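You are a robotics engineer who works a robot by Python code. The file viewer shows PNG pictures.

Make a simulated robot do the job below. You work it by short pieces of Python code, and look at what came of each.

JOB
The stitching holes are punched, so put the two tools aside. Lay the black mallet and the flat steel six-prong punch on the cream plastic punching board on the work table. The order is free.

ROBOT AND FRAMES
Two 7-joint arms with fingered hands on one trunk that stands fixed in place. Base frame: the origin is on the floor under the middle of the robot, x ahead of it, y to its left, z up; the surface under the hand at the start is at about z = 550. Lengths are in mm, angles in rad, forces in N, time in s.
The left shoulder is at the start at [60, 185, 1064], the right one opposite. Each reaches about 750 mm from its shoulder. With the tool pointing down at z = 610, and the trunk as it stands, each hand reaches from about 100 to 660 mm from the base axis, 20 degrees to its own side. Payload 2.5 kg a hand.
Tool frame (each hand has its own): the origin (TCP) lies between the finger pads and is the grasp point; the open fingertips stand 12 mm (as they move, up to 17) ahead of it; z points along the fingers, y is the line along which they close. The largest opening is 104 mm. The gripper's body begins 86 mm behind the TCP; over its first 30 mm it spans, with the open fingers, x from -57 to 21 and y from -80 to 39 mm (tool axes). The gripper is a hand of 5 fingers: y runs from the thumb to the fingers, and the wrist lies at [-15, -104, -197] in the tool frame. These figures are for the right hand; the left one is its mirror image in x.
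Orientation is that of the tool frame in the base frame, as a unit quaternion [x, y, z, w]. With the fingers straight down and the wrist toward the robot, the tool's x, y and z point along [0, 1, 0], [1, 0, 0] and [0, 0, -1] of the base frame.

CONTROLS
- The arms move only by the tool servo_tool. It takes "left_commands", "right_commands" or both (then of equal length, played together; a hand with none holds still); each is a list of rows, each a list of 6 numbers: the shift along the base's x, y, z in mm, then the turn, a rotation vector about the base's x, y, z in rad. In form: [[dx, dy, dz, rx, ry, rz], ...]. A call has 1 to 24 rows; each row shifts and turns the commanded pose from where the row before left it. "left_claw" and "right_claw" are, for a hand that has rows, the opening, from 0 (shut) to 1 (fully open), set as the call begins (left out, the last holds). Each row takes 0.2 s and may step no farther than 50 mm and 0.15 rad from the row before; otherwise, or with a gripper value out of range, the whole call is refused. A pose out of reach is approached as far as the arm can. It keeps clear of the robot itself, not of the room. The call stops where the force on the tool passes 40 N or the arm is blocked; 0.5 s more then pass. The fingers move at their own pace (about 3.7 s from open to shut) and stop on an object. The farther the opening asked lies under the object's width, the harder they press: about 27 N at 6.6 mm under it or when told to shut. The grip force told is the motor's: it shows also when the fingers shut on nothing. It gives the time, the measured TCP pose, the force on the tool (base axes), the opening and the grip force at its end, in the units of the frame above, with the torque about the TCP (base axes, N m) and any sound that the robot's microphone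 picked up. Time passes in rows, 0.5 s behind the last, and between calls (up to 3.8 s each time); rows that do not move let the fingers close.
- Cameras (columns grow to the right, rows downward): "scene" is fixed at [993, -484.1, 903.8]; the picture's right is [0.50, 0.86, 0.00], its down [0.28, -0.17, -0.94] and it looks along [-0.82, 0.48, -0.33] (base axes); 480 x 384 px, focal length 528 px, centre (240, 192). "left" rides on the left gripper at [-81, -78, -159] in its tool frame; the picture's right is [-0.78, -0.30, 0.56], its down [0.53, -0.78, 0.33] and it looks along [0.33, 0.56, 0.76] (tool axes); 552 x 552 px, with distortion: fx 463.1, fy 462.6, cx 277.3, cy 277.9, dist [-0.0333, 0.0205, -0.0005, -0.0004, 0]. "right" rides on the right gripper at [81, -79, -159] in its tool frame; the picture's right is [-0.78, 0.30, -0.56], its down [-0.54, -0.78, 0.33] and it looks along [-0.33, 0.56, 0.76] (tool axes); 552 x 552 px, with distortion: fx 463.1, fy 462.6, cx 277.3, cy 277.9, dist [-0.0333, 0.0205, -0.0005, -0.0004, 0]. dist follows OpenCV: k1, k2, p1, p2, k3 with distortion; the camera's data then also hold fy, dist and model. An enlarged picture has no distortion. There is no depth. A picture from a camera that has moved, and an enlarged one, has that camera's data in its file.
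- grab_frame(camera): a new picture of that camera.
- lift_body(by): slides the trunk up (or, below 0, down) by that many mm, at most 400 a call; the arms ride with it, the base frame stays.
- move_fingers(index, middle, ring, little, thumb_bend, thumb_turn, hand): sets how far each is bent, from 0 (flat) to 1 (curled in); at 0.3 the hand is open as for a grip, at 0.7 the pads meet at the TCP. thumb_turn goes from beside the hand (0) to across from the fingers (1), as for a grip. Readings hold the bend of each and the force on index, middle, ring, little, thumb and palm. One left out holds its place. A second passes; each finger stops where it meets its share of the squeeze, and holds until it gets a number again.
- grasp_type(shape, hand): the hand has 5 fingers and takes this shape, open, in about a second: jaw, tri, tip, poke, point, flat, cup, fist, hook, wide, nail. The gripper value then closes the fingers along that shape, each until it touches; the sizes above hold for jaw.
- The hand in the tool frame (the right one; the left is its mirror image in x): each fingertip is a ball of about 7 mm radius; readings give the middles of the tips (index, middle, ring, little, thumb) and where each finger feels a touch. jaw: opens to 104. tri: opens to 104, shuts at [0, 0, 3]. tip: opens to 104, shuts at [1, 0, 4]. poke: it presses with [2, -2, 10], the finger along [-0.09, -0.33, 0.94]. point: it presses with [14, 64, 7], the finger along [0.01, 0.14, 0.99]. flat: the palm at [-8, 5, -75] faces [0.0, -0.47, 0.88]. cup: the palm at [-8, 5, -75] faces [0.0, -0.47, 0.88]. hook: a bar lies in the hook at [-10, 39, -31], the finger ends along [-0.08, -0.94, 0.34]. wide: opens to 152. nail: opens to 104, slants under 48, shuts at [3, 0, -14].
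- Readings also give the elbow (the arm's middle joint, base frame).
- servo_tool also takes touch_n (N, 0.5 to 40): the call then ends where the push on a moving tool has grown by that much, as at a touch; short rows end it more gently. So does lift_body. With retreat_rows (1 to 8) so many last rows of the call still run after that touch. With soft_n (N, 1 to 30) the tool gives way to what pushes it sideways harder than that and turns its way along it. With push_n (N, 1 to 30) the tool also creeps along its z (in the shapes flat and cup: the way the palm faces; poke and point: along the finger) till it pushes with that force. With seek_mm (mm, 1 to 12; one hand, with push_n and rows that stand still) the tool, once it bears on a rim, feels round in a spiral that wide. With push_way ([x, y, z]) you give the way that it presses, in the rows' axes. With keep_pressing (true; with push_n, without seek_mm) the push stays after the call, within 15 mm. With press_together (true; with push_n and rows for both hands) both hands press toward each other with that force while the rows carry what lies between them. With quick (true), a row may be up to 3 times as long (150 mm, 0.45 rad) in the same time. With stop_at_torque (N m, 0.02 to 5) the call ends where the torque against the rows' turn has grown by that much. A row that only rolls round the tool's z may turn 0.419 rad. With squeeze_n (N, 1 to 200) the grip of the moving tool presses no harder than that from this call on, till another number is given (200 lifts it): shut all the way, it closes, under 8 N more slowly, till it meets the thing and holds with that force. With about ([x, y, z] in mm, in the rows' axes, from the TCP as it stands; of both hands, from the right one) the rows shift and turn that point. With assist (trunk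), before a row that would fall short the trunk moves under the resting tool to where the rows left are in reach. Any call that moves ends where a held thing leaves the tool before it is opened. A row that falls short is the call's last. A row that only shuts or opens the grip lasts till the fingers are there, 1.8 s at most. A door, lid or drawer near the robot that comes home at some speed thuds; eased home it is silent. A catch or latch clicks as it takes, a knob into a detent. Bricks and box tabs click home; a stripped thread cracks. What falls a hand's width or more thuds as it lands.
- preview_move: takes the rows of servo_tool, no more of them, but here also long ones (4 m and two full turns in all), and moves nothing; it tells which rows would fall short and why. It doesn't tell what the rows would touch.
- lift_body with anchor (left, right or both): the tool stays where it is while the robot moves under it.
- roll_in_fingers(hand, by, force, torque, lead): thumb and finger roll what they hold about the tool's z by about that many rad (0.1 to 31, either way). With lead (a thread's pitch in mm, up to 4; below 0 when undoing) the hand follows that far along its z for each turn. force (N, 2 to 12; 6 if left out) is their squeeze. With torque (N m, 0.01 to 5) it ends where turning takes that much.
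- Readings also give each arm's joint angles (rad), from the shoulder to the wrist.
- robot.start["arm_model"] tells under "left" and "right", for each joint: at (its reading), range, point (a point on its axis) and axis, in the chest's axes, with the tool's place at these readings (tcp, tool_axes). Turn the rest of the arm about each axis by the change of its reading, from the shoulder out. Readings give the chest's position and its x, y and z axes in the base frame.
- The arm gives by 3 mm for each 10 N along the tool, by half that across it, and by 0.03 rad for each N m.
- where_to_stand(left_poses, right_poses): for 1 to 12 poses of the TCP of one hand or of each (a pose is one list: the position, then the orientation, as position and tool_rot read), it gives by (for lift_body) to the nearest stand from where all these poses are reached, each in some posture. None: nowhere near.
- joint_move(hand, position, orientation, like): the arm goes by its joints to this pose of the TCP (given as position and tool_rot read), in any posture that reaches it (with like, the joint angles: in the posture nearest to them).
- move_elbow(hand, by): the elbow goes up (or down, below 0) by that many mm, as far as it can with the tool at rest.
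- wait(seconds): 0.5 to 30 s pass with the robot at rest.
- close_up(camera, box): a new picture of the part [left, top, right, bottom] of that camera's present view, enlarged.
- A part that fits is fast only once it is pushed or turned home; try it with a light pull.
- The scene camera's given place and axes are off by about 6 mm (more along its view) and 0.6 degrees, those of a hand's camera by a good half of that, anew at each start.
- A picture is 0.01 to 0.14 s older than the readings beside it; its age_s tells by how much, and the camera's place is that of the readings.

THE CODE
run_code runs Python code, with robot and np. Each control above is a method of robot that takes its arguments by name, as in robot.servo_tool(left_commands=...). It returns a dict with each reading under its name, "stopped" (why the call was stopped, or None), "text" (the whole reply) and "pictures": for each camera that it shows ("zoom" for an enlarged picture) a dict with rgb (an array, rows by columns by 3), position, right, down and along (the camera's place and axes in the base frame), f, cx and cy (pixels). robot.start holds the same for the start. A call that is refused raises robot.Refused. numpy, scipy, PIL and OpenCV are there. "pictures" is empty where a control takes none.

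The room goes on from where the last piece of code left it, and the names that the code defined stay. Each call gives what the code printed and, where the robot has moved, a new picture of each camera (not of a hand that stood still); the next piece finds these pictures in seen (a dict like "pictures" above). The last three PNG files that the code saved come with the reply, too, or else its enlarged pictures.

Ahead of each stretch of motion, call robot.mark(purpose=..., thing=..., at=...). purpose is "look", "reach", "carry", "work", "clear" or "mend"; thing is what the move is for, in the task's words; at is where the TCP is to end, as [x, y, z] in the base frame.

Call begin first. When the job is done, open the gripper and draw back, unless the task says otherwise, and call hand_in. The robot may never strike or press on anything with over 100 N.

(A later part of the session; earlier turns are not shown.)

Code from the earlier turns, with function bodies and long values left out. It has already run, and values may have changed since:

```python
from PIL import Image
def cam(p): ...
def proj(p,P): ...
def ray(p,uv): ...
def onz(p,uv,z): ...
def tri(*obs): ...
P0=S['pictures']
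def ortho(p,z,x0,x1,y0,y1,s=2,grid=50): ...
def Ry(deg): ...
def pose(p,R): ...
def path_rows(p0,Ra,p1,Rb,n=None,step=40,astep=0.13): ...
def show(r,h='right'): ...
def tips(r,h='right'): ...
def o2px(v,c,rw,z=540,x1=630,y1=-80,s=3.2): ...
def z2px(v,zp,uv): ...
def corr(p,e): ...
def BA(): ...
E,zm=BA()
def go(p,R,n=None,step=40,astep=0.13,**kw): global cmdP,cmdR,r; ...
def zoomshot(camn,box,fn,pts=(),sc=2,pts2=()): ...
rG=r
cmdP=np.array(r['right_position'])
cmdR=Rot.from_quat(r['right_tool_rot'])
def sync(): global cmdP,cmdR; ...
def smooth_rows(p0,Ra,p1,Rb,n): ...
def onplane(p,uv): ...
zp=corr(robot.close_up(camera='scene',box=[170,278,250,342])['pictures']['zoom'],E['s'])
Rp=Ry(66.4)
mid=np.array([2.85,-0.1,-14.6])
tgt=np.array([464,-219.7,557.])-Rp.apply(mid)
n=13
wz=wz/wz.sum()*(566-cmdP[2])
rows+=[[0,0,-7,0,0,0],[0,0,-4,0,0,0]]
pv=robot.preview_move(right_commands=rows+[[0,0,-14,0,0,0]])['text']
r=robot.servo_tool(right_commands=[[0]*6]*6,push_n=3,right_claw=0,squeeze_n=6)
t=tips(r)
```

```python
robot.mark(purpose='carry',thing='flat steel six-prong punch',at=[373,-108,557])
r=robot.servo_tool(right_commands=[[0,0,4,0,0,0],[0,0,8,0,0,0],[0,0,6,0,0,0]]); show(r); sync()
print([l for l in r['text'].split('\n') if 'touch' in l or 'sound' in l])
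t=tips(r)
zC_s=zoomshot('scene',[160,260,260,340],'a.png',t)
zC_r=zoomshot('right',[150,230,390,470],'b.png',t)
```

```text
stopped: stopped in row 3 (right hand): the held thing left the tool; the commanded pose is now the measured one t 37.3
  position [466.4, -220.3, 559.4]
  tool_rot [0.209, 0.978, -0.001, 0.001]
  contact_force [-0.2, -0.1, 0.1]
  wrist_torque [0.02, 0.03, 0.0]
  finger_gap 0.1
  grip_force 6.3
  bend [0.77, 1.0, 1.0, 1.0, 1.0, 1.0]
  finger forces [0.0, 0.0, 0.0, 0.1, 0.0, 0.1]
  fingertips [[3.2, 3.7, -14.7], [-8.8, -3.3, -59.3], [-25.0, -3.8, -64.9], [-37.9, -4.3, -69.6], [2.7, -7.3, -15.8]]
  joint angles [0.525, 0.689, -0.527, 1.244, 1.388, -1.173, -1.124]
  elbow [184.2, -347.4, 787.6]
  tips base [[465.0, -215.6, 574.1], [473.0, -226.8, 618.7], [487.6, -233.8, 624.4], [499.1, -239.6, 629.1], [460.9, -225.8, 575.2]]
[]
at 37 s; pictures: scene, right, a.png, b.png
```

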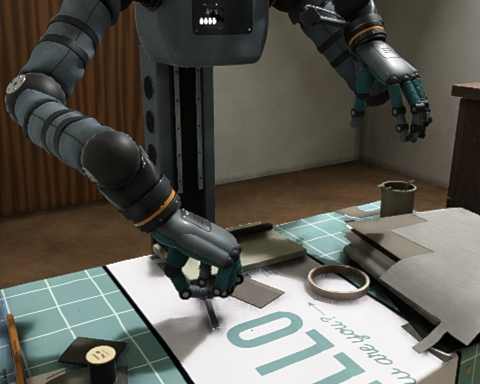

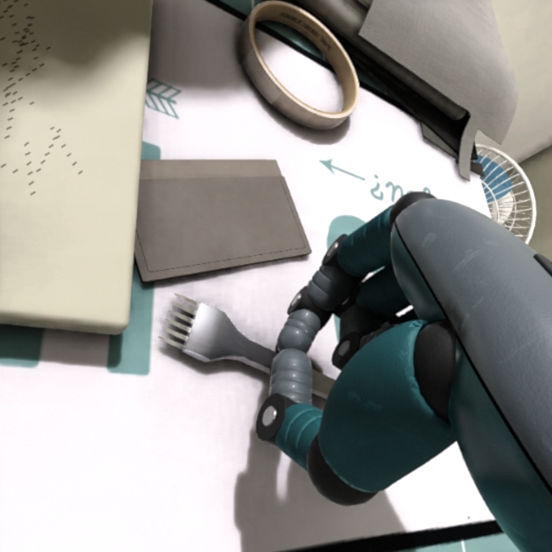

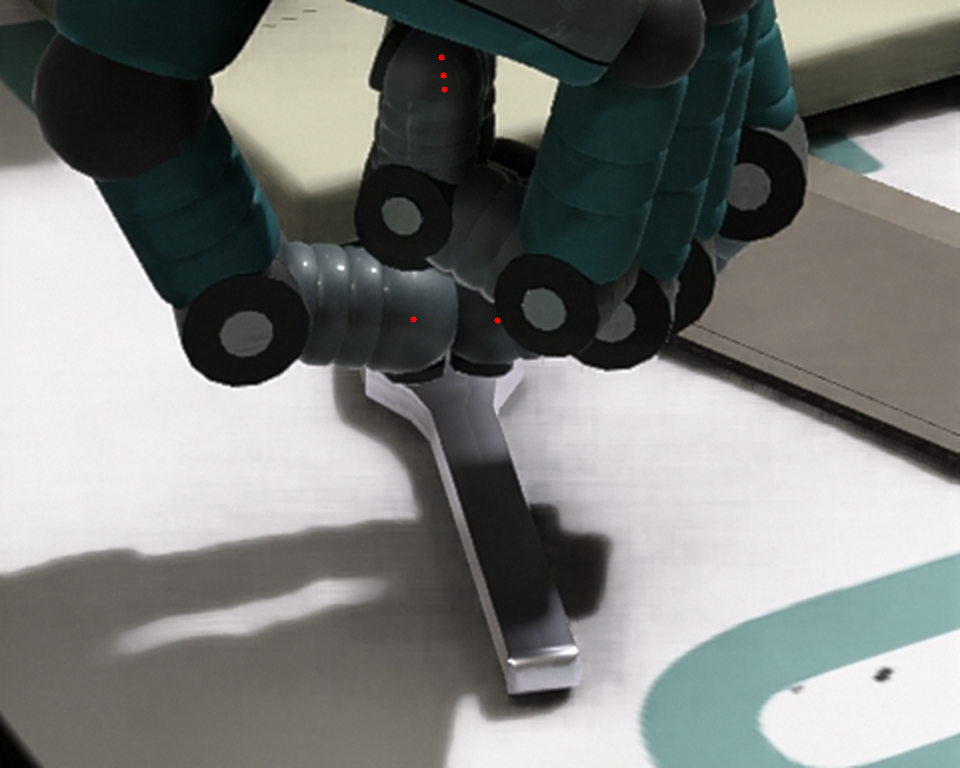

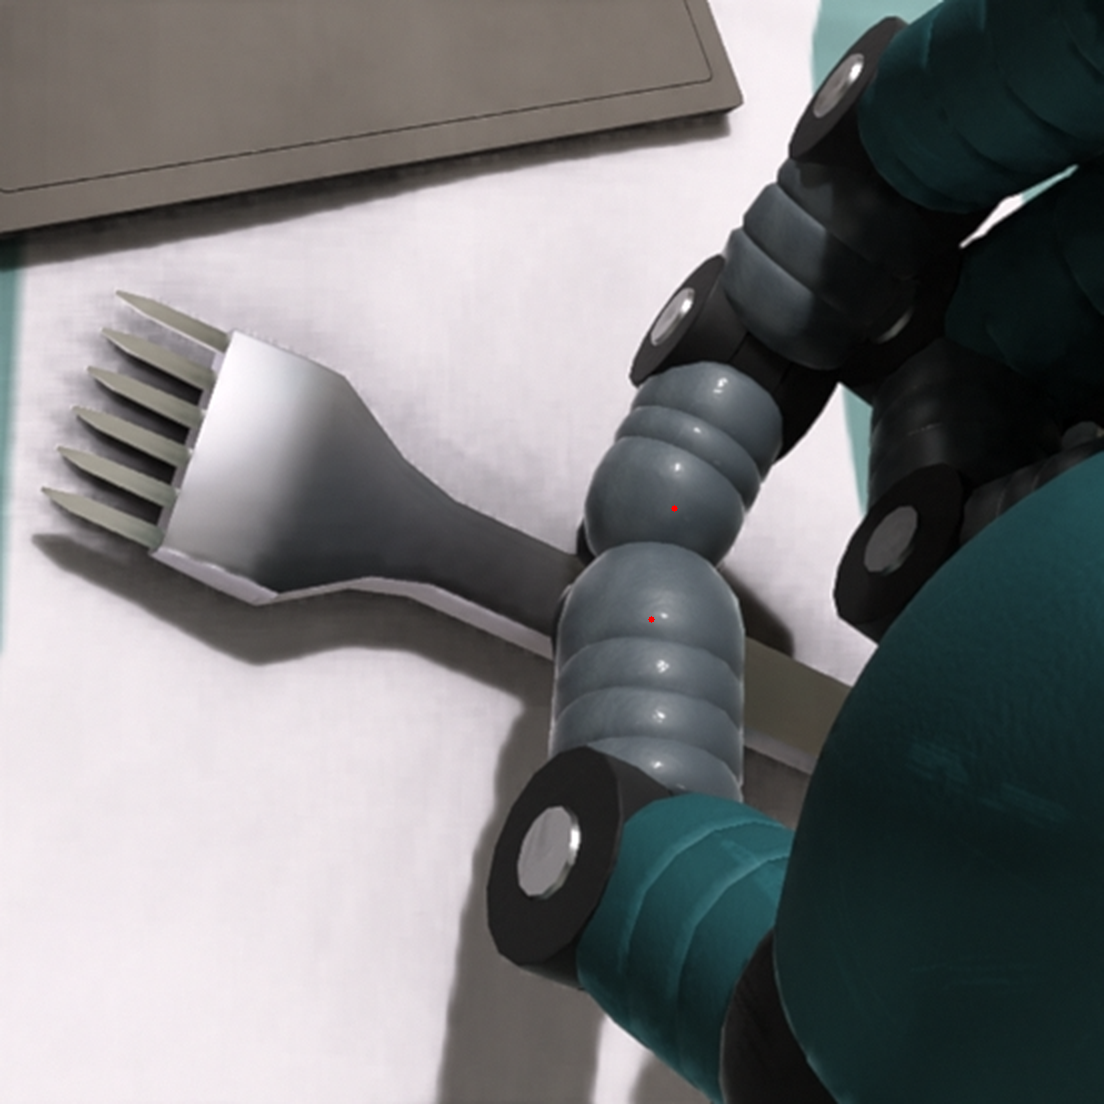

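```python
import os
print(sorted(os.listdir('.')))
print(r['text'])
z1=zoomshot('scene',[175,275,235,335],'a.png',tips(r))
Image.fromarray(ortho(z1,554.5,400,530,-270,-160,s=7,grid=20)).save('b.png')
Image.fromarray(ortho(zC_r,554.5,400,530,-270,-160,s=7,grid=20)).save('c.png')
print([l for l in rG['text'].split('\n') if 'right_touch' in l or 'right_fingertips' in l])
```

```text
['.link', '.mark', '.new', '.shown', 'a.png', 'b.png', 'c.png', 'h.png', 'now.json', 'o_l.png', 'o_r.png', 'o_s.png', 'pics', 'printed.txt', 'z1.png', 'z2.png', 'z3.png']
clock: 37.3
left_position: [380.6, 141.2, 730.5]
left_tool_rot: [0.707, 0.707, 0.0, -0.001]
left_contact_force: [-0.6, -0.1, -0.5]
left_wrist_torque: [0.04, -0.01, 0.02]
left_finger_gap: 103.7
left_grip_force: 0.2
left_shape: jaw
left_bend: [0.3, 0.3, 0.3, 0.3, 0.3, 0.97]
left_finger forces: [0.0, 0.1, 0.1, 0.0, 0.0, 0.0]
left_fingertips: [[-6.3, 58.2, 1.9], [11.6, 59.1, 4.5], [27.9, 60.0, 0.8], [42.5, 57.1, -19.3], [-0.2, -58.8, 0.9]]
left_joint angles: [0.438, 0.569, -0.476, 2.438, 0.408, -1.93, 0.784]
left_elbow: [176.4, 320.5, 764.5]
right_position: [466.4, -220.3, 559.4]
right_tool_rot: [0.209, 0.978, -0.001, 0.001]
right_contact_force: [-0.2, -0.1, 0.1]
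right_wrist_torque: [0.02, 0.03, 0.0]
right_finger_gap: 0.1
right_grip_force: 6.3
right_shape: nail
right_bend: [0.77, 1.0, 1.0, 1.0, 1.0, 1.0]
right_finger forces: [0.0, 0.0, 0.0, 0.1, 0.0, 0.1]
right_fingertips: [[3.2, 3.7, -14.7], [-8.8, -3.3, -59.3], [-25.0, -3.8, -64.9], [-37.9, -4.3, -69.6], [2.7, -7.3, -15.8]]
right_joint angles: [0.525, 0.689, -0.527, 1.244, 1.388, -1.173, -1.124]
right_elbow: [184.2, -347.4, 787.6]
right joints allow a turn about the tool's z of: [3.665, -0.873]
trunk travel left (down, up): [-521.0, 329.0]
chest position: [3.0, -0.1, 966.7]
chest axes: [[1.0, 0.0, -0.0032], [0.0, 1.0, 0.0005], [0.0032, -0.0005, 1.0]]
stopped in row 3 (right hand): the held thing left the tool; the commanded pose is now the measured one
['right_fingertips: [[7.8, 12.3, 4.5], [-6.5, 9.7, 4.0], [-25.2, -6.2, -59.9], [-36.1, -6.7, -66.6], [0.6, -12.7, 2.5]]', 'right_touch: [[8.3, 6.5, 2.2], [-7.4, 5.8, 1.9], -, -, [-0.5, -7.9, 0.7]]']
at 37 s; pictures: a.png, b.png, c.png
```

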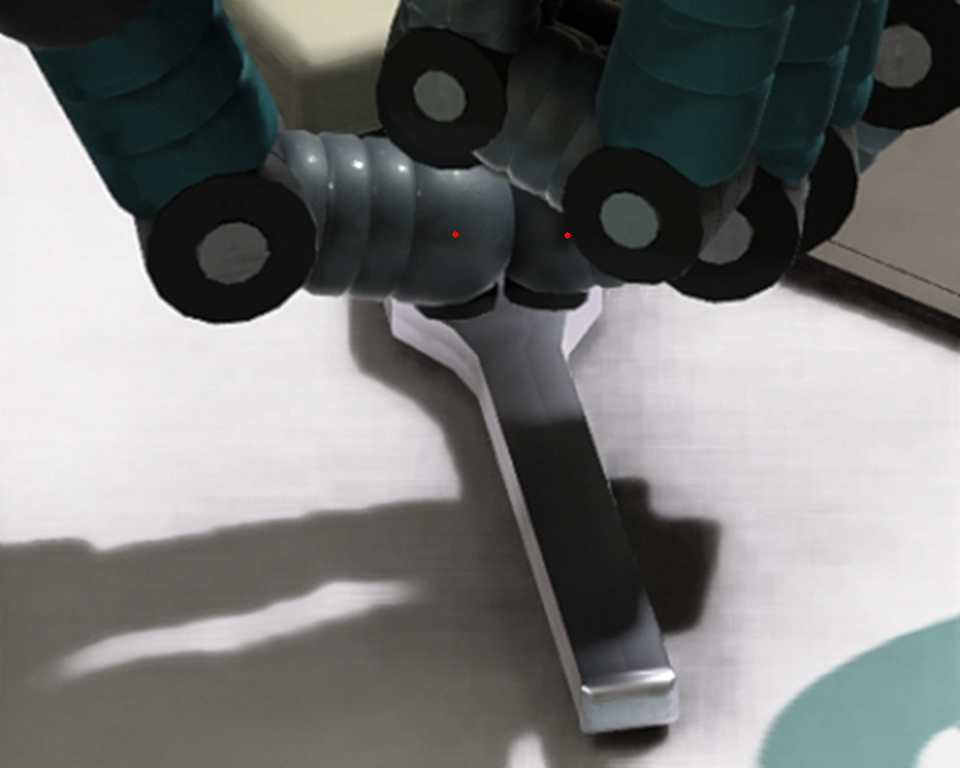

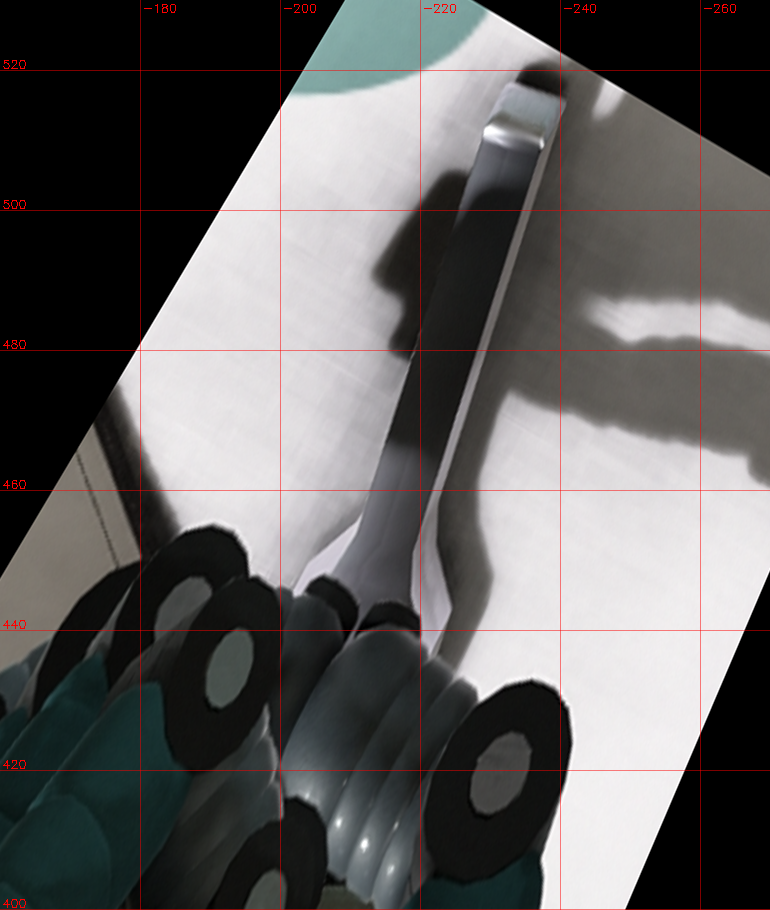

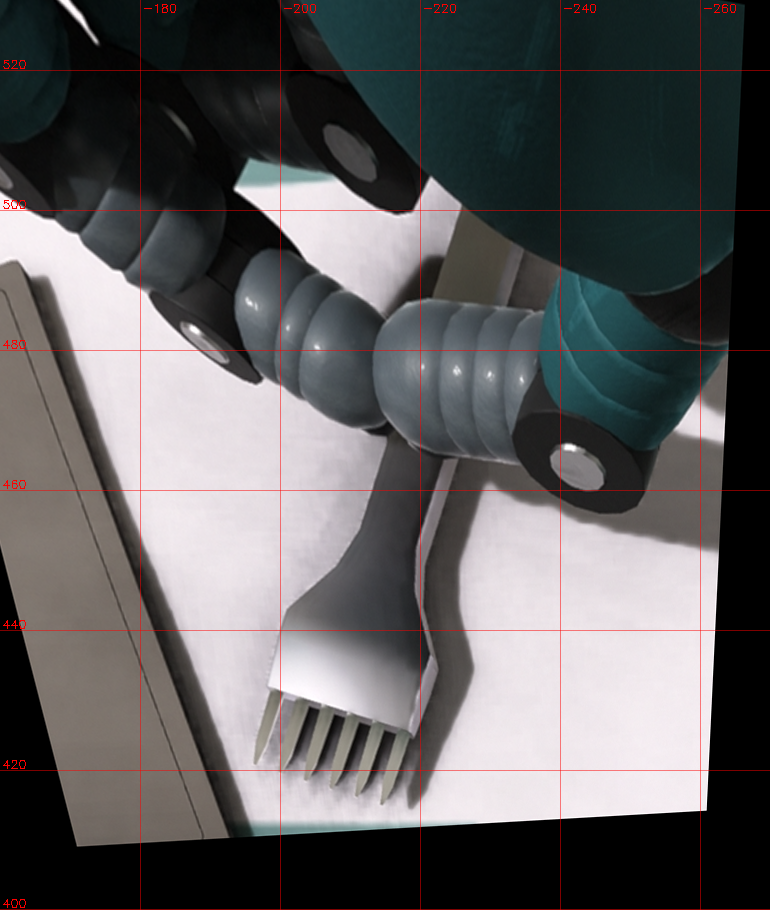

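```python
def touch(r): print([l for l in r['text'].split('\n') if 'right_touch' in l or 'sound' in l or 'right_mean' in l])
Rp=Ry(73.3); mid=np.array([3.8,-1.2,-14.6])
tgt=np.array([462.9,-218.7,561.])-Rp.apply(mid); print(tgt)
robot.mark(purpose='mend',thing='flat steel six-prong punch',at=[float(tgt[0]),float(tgt[1]),543.])
rows=path_rows(cmdP,cmdR,[tgt[0],tgt[1],553],Rp,n=5)+[[0,0,-3.5,0,0,0],[0,0,-3,0,0,0]]
r=robot.servo_tool(right_commands=rows,right_claw=19/104); show(r); sync()
d=tgt-cmdP; print('left to go',d)
r=robot.servo_tool(right_commands=[[0]*6]*5,push_n=4); show(r); touch(r)
r=robot.servo_tool(right_commands=[[0]*6]*6,push_n=4,right_claw=0,squeeze_n=14); show(r); touch(r); sync()
t=tips(r)
zC_s=zoomshot('scene',[170,275,245,335],'a.png',t)
zC_r=zoomshot('right',[160,240,370,450],'b.png',t)
Image.fromarray(ortho(zC_r,554.5,400,530,-270,-160,s=7,grid=20)).save('c.png')
```

```text
[ 466.8845581  -218.64258298  546.4       ]
stopped: None t 39.1
  position [468.8, -220.0, 545.8]
  tool_rot [0.146, 0.989, 0.0, -0.002]
  contact_force [0.2, 0.0, -1.4]
  wrist_torque [0.0, 0.01, 0.01]
  finger_gap 19.1
  grip_force 0.1
  bend [0.72, 0.93, 0.95, 0.96, 0.5, 1.0]
  finger forces [0.1, 0.1, 0.1, 0.0, 0.0, 0.0]
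  fingertips [[3.8, 16.8, -14.9], [-8.0, -3.4, -47.4], [-25.2, -7.0, -55.2], [-36.5, -8.1, -61.9], [2.2, -17.3, -14.9]]
  joint angles [0.585, 0.634, -0.553, 1.1, 1.422, -1.237, -1.312]
  elbow [199.9, -334.5, 787.5]
  tips base [[470.1, -202.8, 560.7], [475.7, -225.6, 593.2], [491.1, -234.0, 600.9], [501.6, -238.3, 607.6], [461.8, -235.9, 560.7]]
left to go [-1.9154419   1.35741702  0.6       ]
stopped: None t 40.4
  position [468.6, -219.6, 542.7]
  tool_rot [0.146, 0.989, 0.001, -0.001]
  contact_force [-0.4, -0.5, 4.1]
  wrist_torque [0.02, 0.02, 0.0]
  finger_gap 19.5
  grip_force 0.1
  bend [0.73, 0.93, 0.95, 0.96, 0.5, 1.0]
  finger forces [2.5, 0.1, 0.1, 0.0, 1.1, 0.0]
  fingertips [[3.4, 15.8, -14.5], [-8.0, -3.4, -47.4], [-25.2, -7.0, -55.2], [-36.5, -8.1, -61.9], [2.8, -16.7, -15.7]]
  joint angles [0.586, 0.625, -0.553, 1.077, 1.424, -1.23, -1.332]
  elbow [199.6, -334.5, 786.4]
  tips base [[469.9, -203.5, 557.2], [475.4, -225.3, 590.1], [490.8, -233.7, 597.8], [501.3, -238.0, 604.5], [461.1, -234.8, 558.4]]
['right_mean force: [-0.2, -0.03, 1.53]', 'right_touch: [[5.2, 15.8, -5.9], -, -, -, [3.2, -17.3, -6.4]]']
stopped: None t 42.8
  position [468.4, -219.1, 543.0]
  tool_rot [0.146, 0.989, 0.001, -0.001]
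  contact_force [0.4, 0.4, 3.4]
  wrist_torque [0.05, 0.0, 0.02]
  finger_gap 5.4
  grip_force 13.8
  bend [0.75, 1.0, 1.0, 1.0, 0.5, 1.0]
  finger forces [14.4, 0.0, 0.0, 0.0, 12.0, 0.0]
  fingertips [[4.1, 7.6, -14.5], [-8.9, -4.1, -58.3], [-24.4, -5.9, -65.1], [-37.4, -6.4, -69.5], [3.3, -11.2, -15.2]]
  joint angles [0.585, 0.625, -0.552, 1.079, 1.424, -1.232, -1.332]
  elbow [199.6, -334.5, 786.4]
  tips base [[466.7, -210.7, 557.5], [475.8, -225.7, 601.3], [490.2, -231.9, 608.0], [502.5, -236.2, 612.4], [462.0, -228.9, 558.2]]
['right_mean force: [-0.22, 0.31, 4.18]', 'right_touch: [[2.0, 3.5, -9.6], -, -, -, [-0.4, -6.0, -9.7]]']
at 43 s; pictures: scene, right, a.png, b.png, c.png
```

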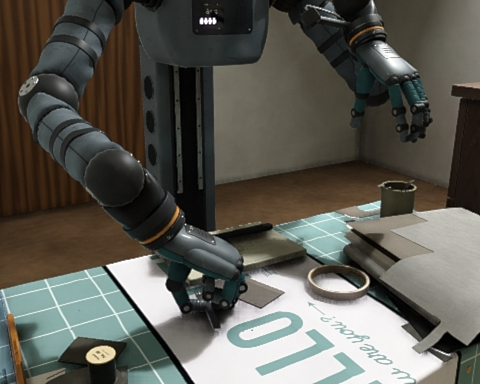

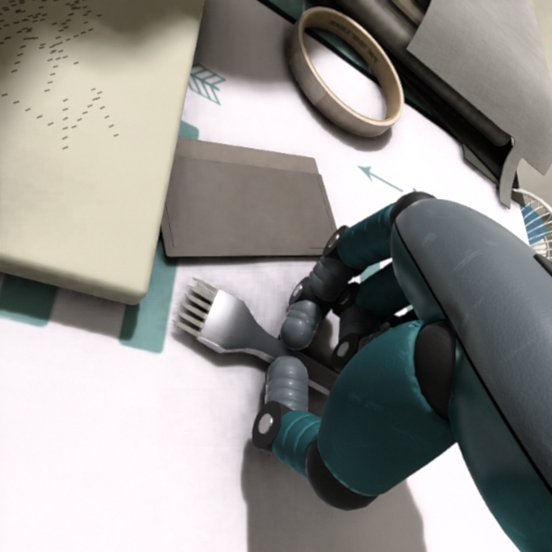

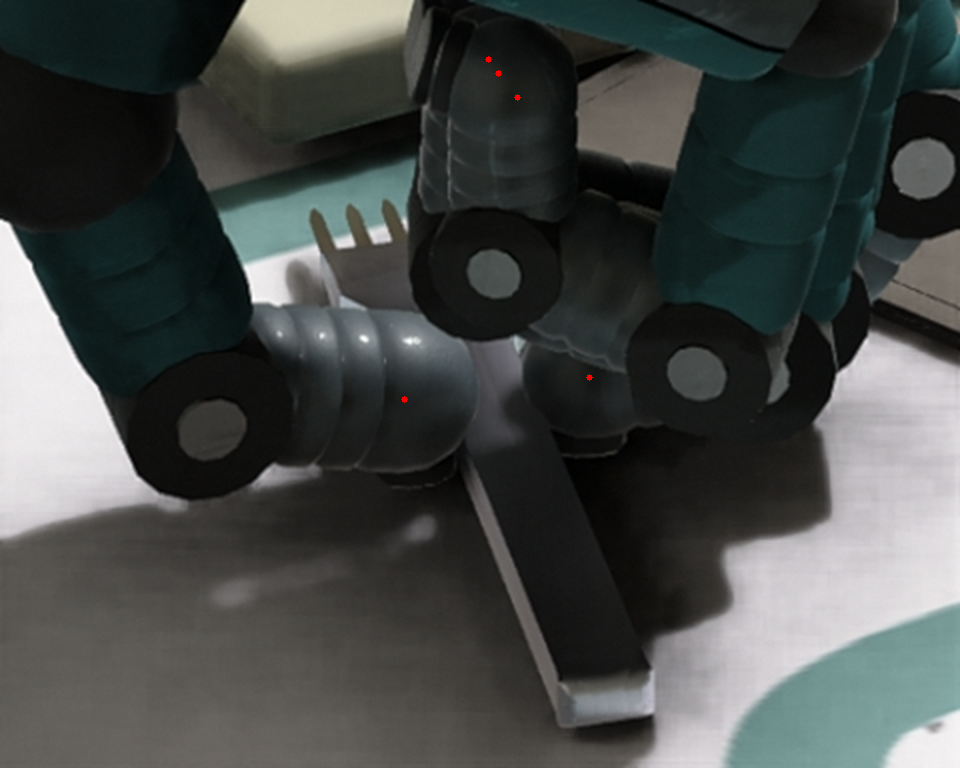

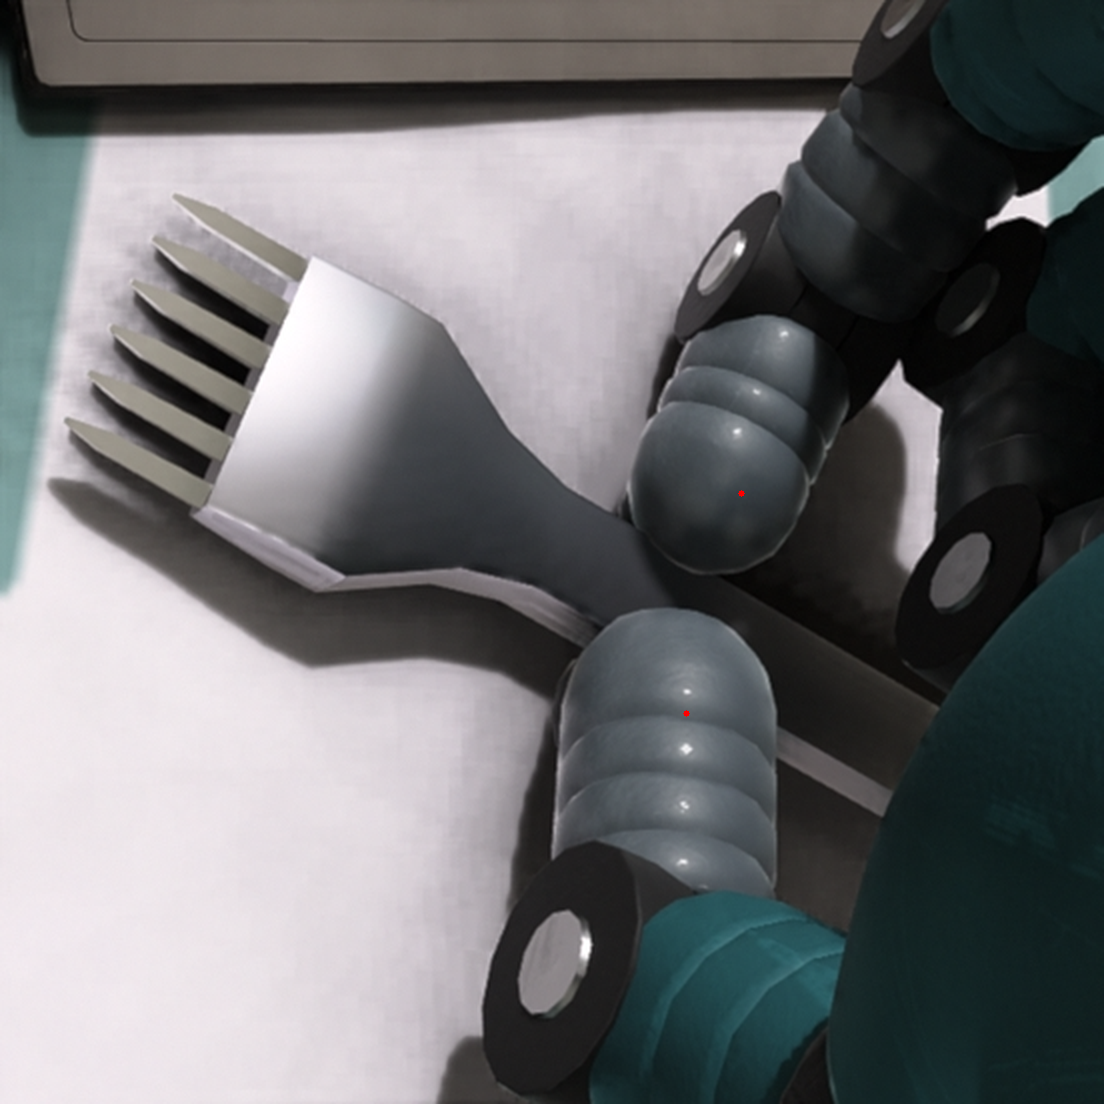

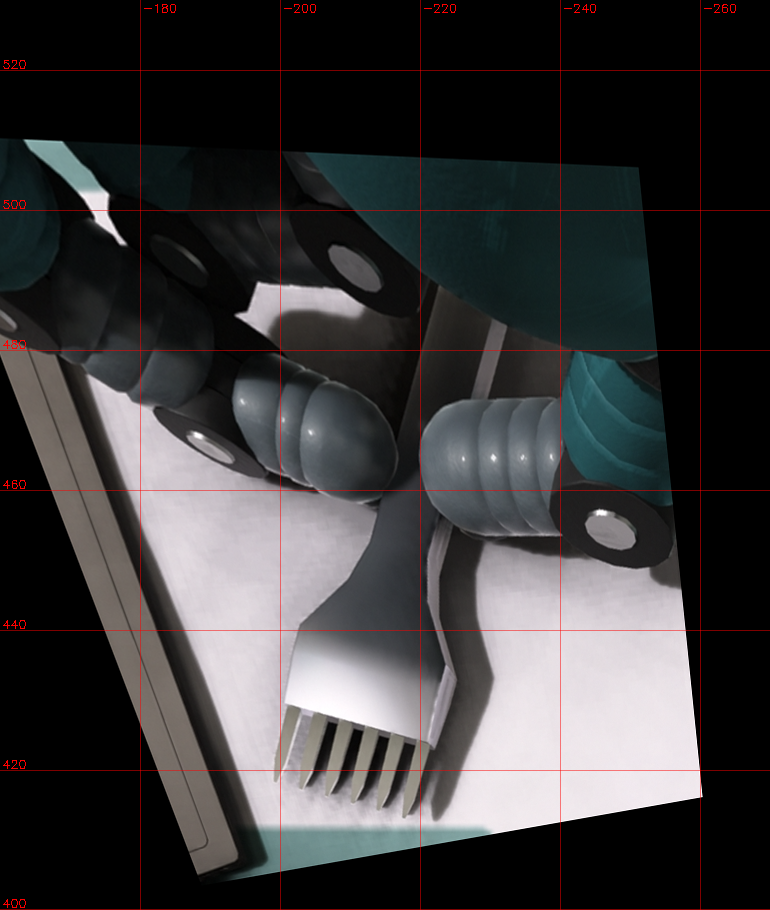

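```python
robot.mark(purpose='carry',thing='flat steel six-prong punch',at=[373,-108,557])
r=robot.servo_tool(right_commands=[[0,0,2,0,0,0],[0,0,2.5,0,0,0],[0,0,2.5,0,0,0]]); show(r); touch(r); sync()
t=tips(r)
zC_s=zoomshot('scene',[170,275,245,335],'a.png',t)
zC_r=zoomshot('right',[160,240,370,450],'b.png',t)
```

```text
stopped: None t 43.7
  position [468.2, -219.3, 547.9]
  tool_rot [0.147, 0.989, 0.0, 0.0]
  contact_force [-0.1, 0.2, -0.3]
  wrist_torque [-0.04, 0.0, -0.01]
  finger_gap 4.5
  grip_force 13.5
  bend [0.75, 1.0, 1.0, 1.0, 0.5, 1.0]
  finger forces [10.6, 0.0, 0.1, 0.0, 10.7, 0.0]
  fingertips [[4.1, 7.6, -14.5], [-8.9, -4.1, -58.3], [-25.1, -4.5, -66.1], [-37.4, -6.4, -69.5], [3.3, -11.2, -15.2]]
  joint angles [0.586, 0.635, -0.55, 1.103, 1.422, -1.239, -1.311]
  elbow [198.4, -337.8, 788.4]
  tips base [[466.5, -210.8, 562.4], [475.5, -225.8, 606.2], [490.9, -230.9, 614.0], [502.1, -236.3, 617.4], [461.8, -229.1, 563.1]]
['right_touch: [[1.1, 2.9, -9.6], -, -, -, [-0.1, -6.4, -9.0]]']
at 44 s; pictures: scene, right, a.png, b.png
```

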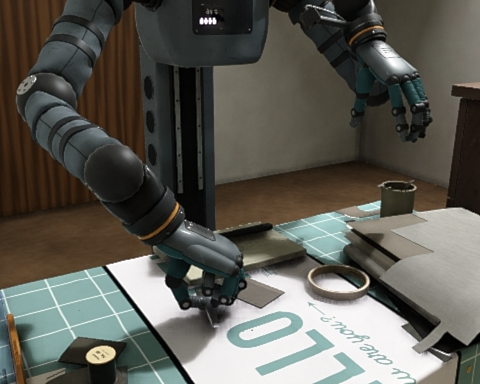

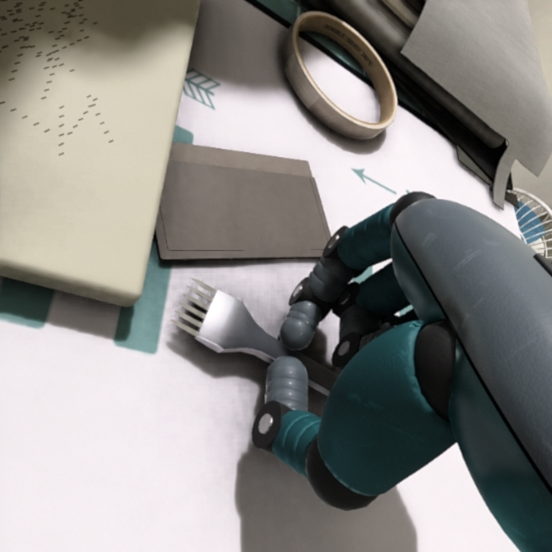

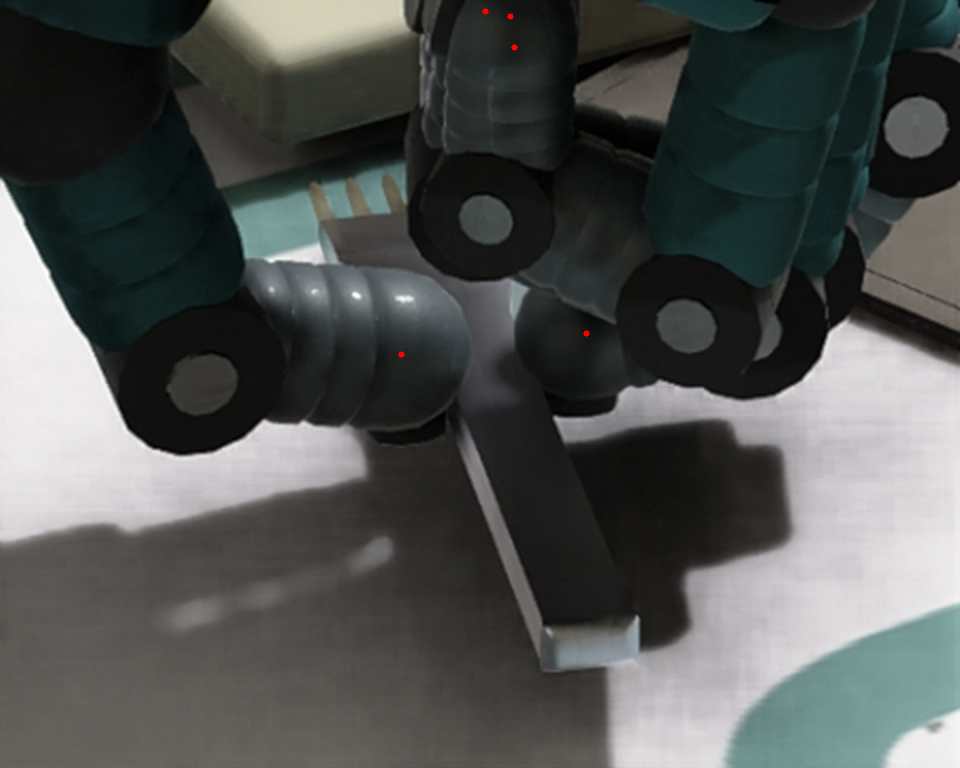

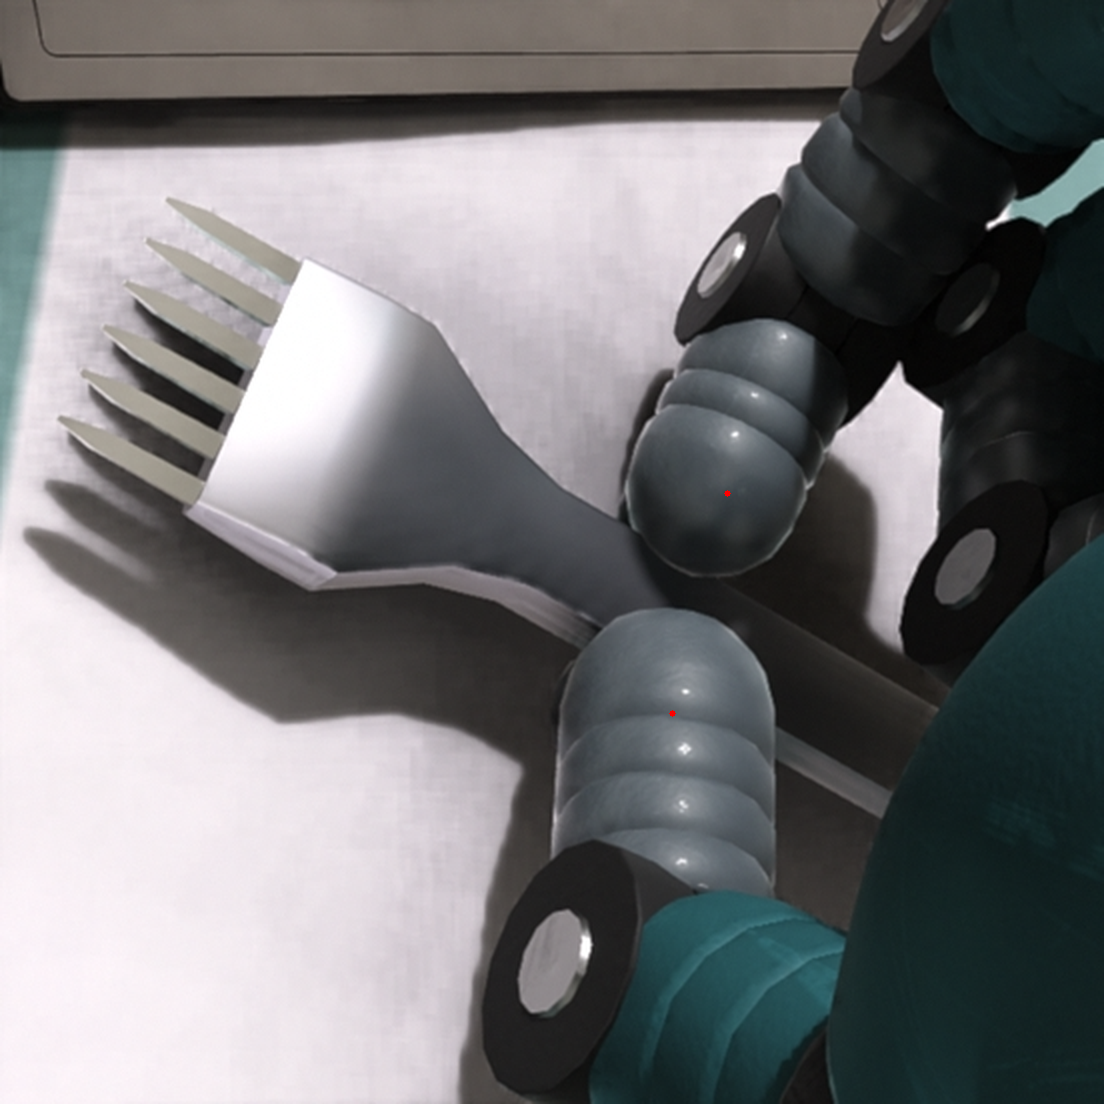

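```python
robot.mark(purpose='carry',thing='flat steel six-prong punch',at=[374,-115,557])
rows=[[0,0,4,0,0,0],[0,0,6,0,0,0],[0,0,6,0,0,0],[0,0,5,0,0,0]]
p1=cmdP+[0,0,21]
rows+=smooth_rows(p1,cmdR,[374,-115,568],Ry(0.5),16)
pv=robot.preview_move(right_commands=rows)['text']; print(pv)
if pv.startswith('every'):
    r=robot.servo_tool(right_commands=rows); show(r); touch(r); sync()
    t=tips(r)
    zC_s=zoomshot('scene',[170,200,300,304],'a.png',t)
    zC_r=zoomshot('right',[160,240,370,450],'b.png',t)
```

```text
every row is in reach
right fingertips at the last pose, as now bent (base frame): [[381.0, -111.0, 582.0], [370.0, -124.0, 626.0], [370.0, -140.0, 634.0], [368.0, -152.0, 638.0], [362.0, -113.0, 583.0]]
stopped: None t 48.9
  position [373.1, -115.9, 567.5]
  tool_rot [0.701, 0.713, 0.0, 0.0]
  contact_force [-0.2, 0.0, -1.1]
  wrist_torque [-0.02, -0.01, 0.03]
  finger_gap 4.5
  grip_force 14.1
  bend [0.75, 1.0, 1.0, 1.0, 0.5, 1.0]
  finger forces [10.6, 0.0, 0.1, 0.1, 10.5, 0.0]
  fingertips [[4.1, 7.6, -14.5], [-8.9, -4.1, -58.3], [-25.1, -4.5, -66.1], [-37.4, -6.4, -69.5], [3.3, -11.2, -15.2]]
  joint angles [-0.066, 0.361, -0.483, 2.11, -0.061, -1.323, 0.593]
  elbow [59.7, -267.5, 713.3]
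  tips base [[380.6, -111.7, 582.0], [369.2, -124.9, 625.8], [369.0, -141.1, 633.6], [367.3, -153.4, 637.0], [361.8, -112.8, 582.7]]
['right_touch: [[1.3, 2.6, -9.0], -, -, -, [0.0, -6.4, -8.5]]']
at 49 s; pictures: scene, right, a.png, b.png
```

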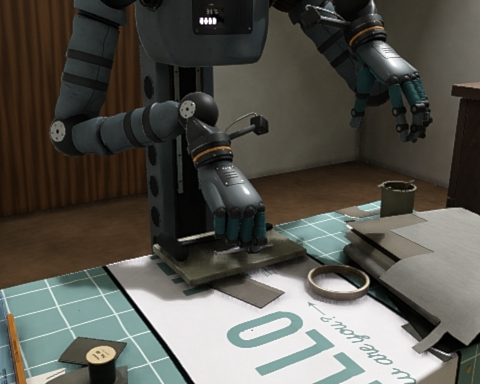

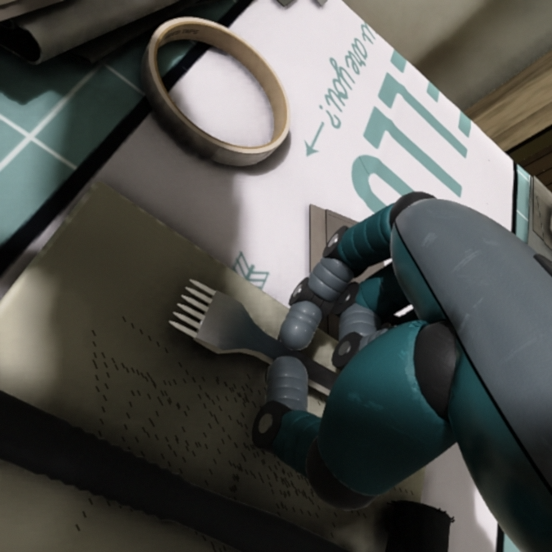

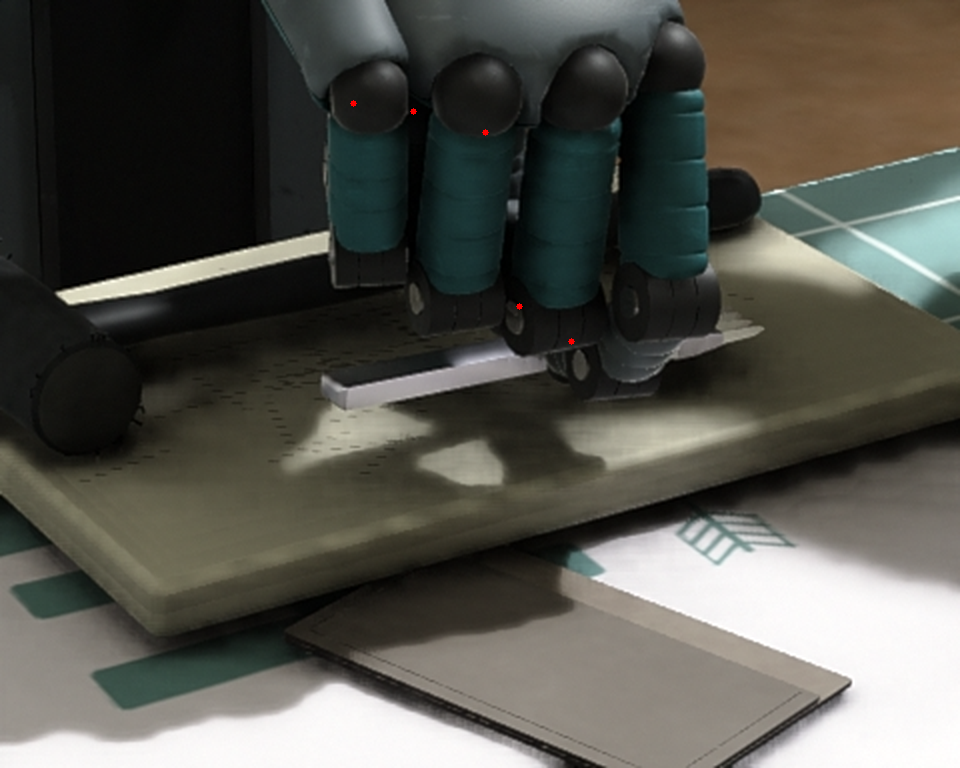

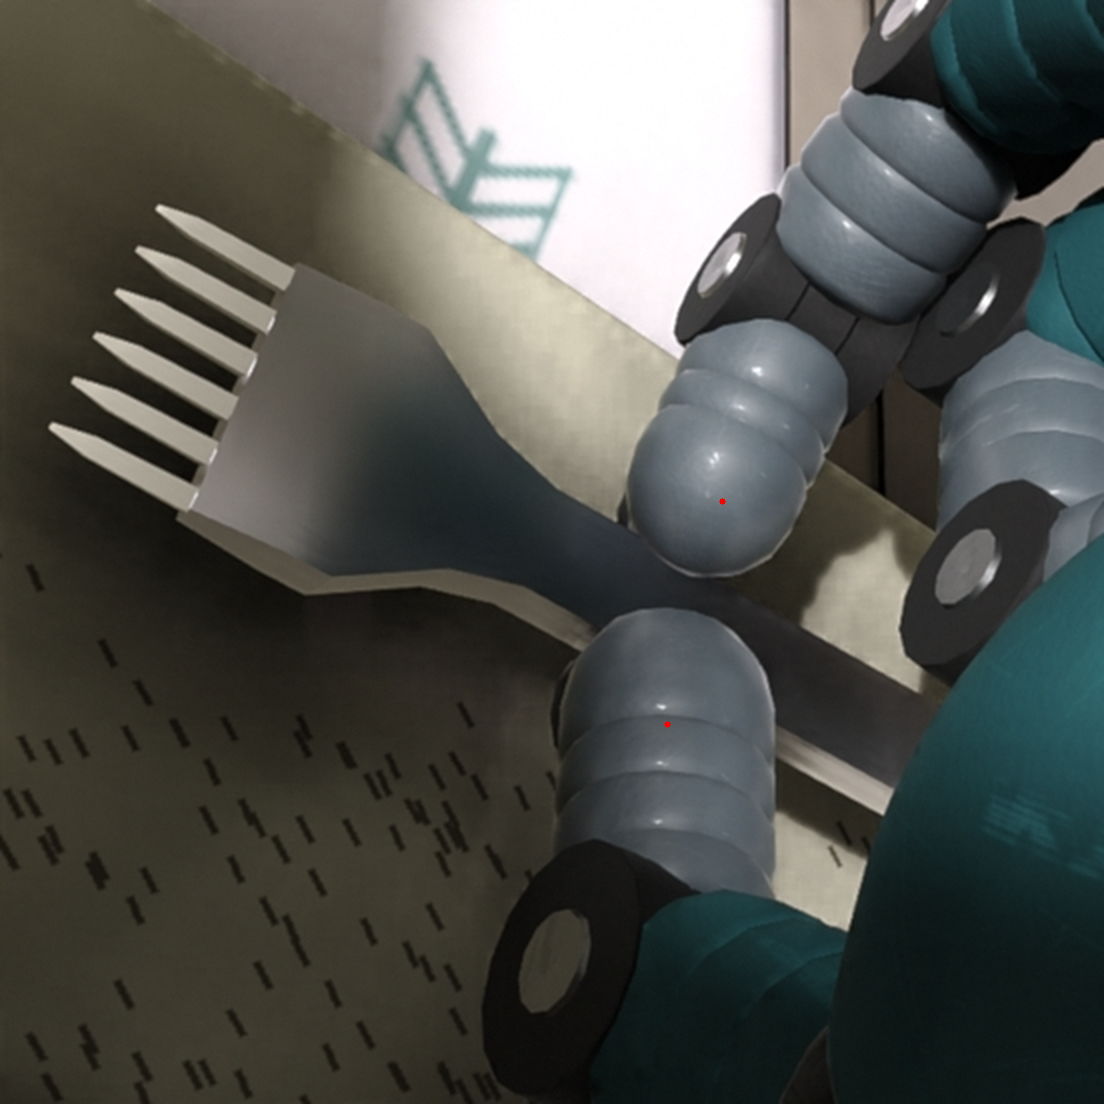

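```python
robot.mark(purpose='carry',thing='flat steel six-prong punch',at=[373,-116,556])
rows=[[0,0,-3,0,0,0]]*3+[[0,0,-1,0,0,0]]*7
r=robot.servo_tool(right_commands=rows,touch_n=2); show(r); touch(r); sync()
t=tips(r)
zC_s=zoomshot('scene',[170,200,300,304],'a.png',t)
```

```text
stopped: stopped in row 6 (right hand): the force on the tool changed by as much as was asked; the commanded pose now lies on the row's line, as far along as the tool got t 50.6
  position [372.9, -115.2, 557.5]
  tool_rot [0.701, 0.713, 0.001, -0.001]
  contact_force [0.6, 0.0, 2.3]
  wrist_torque [0.02, -0.04, 0.01]
  finger_gap 4.1
  grip_force 14.1
  bend [0.75, 1.0, 1.0, 1.0, 0.5, 1.0]
  finger forces [12.3, 0.0, 0.0, 0.0, 11.1, 0.1]
  fingertips [[4.1, 7.6, -14.5], [-8.9, -4.1, -58.3], [-25.1, -4.5, -66.1], [-37.4, -6.4, -69.5], [3.3, -11.2, -15.2]]
  joint angles [-0.077, 0.36, -0.485, 2.079, -0.07, -1.281, 0.6]
  elbow [57.4, -270.5, 710.7]
  tips base [[380.4, -111.0, 572.0], [369.0, -124.3, 615.8], [368.8, -140.6, 623.5], [367.1, -152.9, 626.9], [361.6, -112.1, 572.7]]
['right_touch: [[1.5, 4.8, -9.4], -, -, -, [0.9, -5.6, -9.0]]']
at 51 s; pictures: scene, right, a.png
```

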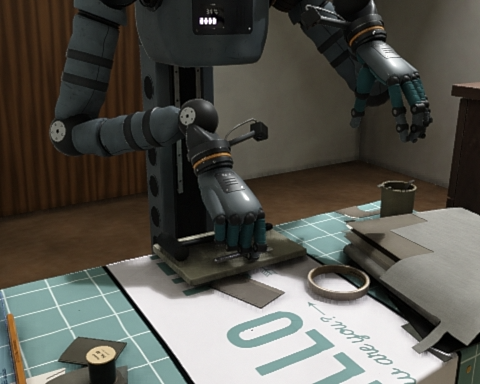

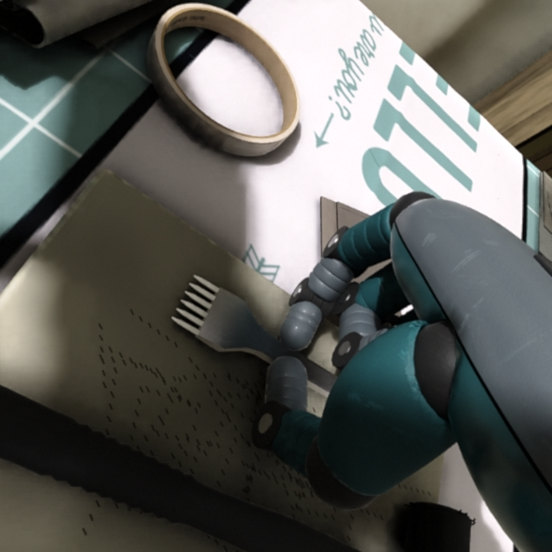

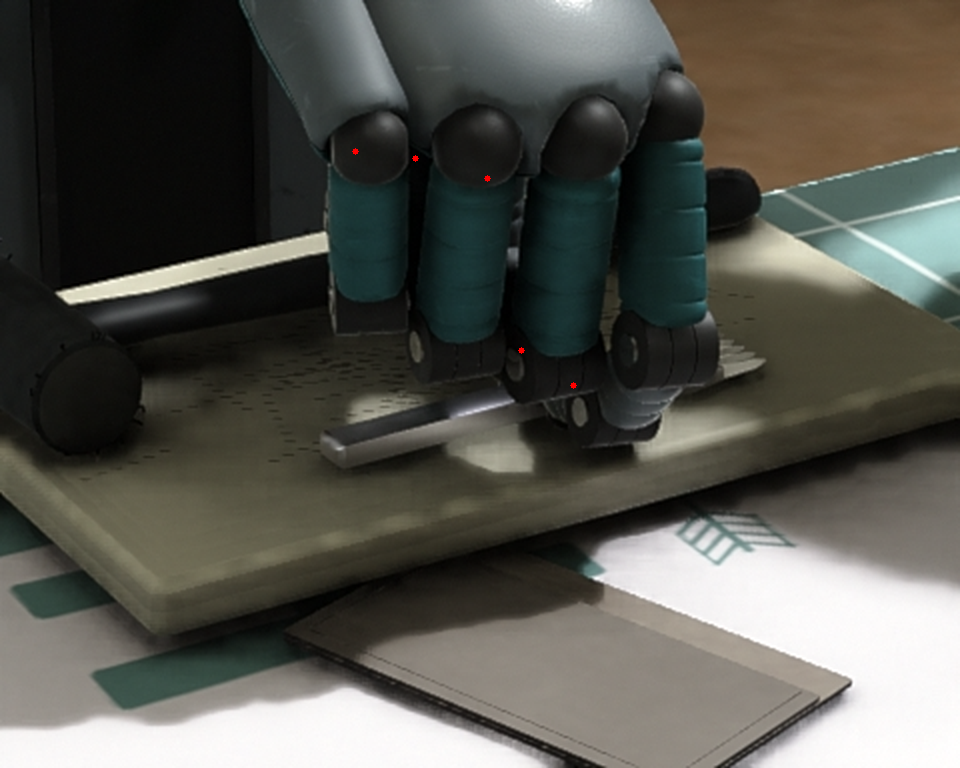

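```python
robot.mark(purpose='clear',thing='flat steel six-prong punch',at=[400,-230,700])
rows=[[0]*6]*4+[[0,0,4,0,0,0],[0,0,10,0,0,0],[0,0,16,0,0,0],[0,0,18,0,0,0]]
r=robot.servo_tool(right_commands=rows,right_claw=18/104); show(r); sync()
rows=smooth_rows(cmdP,cmdR,[400,-230,700],cmdR,9)
pv=robot.preview_move(right_commands=rows)['text']; print(pv)
if pv.startswith('every') and r['stopped'] is None:
    r=robot.servo_tool(right_commands=rows,right_claw=1,squeeze_n=200); show(r); sync()
zF=zoomshot('scene',[135,190,315,334],'a.png')
Image.fromarray(ortho(zF,566,240,460,-280,20,s=3)).save('b.png')
f=robot.grab_frame(camera='scene')['pictures']['scene']
Image.fromarray(np.vstack([P0['scene']['rgb'][160:],f['rgb'][160:]])).resize((960,896),Image.LANCZOS).save('c.png')
```

```text
stopped: None t 53.5
  position [373.1, -114.7, 605.7]
  tool_rot [0.702, 0.712, 0.0, -0.001]
  contact_force [0.2, -0.7, -0.5]
  wrist_torque [0.01, 0.02, 0.01]
  finger_gap 18.4
  grip_force 0.0
  bend [0.72, 0.93, 0.95, 0.96, 0.5, 1.0]
  finger forces [0.0, 0.0, 0.1, 0.0, 0.0, 0.1]
  fingertips [[3.5, 16.4, -13.2], [-9.2, -4.7, -47.1], [-24.8, -7.6, -55.6], [-35.7, -7.6, -61.2], [2.7, -16.6, -14.8]]
  joint angles [-0.017, 0.353, -0.463, 2.224, -0.024, -1.48, 0.564]
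  elbow [69.8, -271.2, 709.1]
  tips base [[389.5, -111.0, 618.9], [368.6, -124.0, 652.8], [365.9, -139.7, 661.3], [366.1, -150.6, 666.9], [356.5, -112.3, 620.5]]
every row is in reach
right fingertips at the last pose, as now bent (base frame): [[417.0, -227.0, 713.0], [396.0, -240.0, 747.0], [393.0, -256.0, 756.0], [393.0, -267.0, 762.0], [383.0, -229.0, 715.0]]
stopped: None t 55.5
  position [401.0, -229.3, 700.4]
  tool_rot [0.701, 0.713, 0.0, -0.001]
  contact_force [0.2, -0.4, 0.4]
  wrist_torque [0.02, 0.0, 0.01]
  finger_gap 102.1
  grip_force 0.0
  bend [0.31, 0.93, 0.95, 0.96, 0.33, 0.97]
  finger forces [0.0, 0.0, 0.0, 0.0, 0.0, 0.0]
  fingertips [[0.8, 56.7, 2.3], [-9.2, -4.7, -47.1], [-24.8, -7.6, -55.6], [-35.7, -7.6, -61.2], [0.2, -59.0, 1.8]]
  joint angles [0.133, 0.599, -0.019, 2.297, 0.515, -1.67, 0.389]
  elbow [108.6, -335.7, 749.7]
  tips base [[457.7, -227.5, 698.0], [396.5, -238.6, 747.5], [393.9, -254.3, 756.0], [394.1, -265.2, 761.6], [342.0, -230.1, 698.7]]
at 56 s; pictures: scene, right, a.png, b.png, c.png
```

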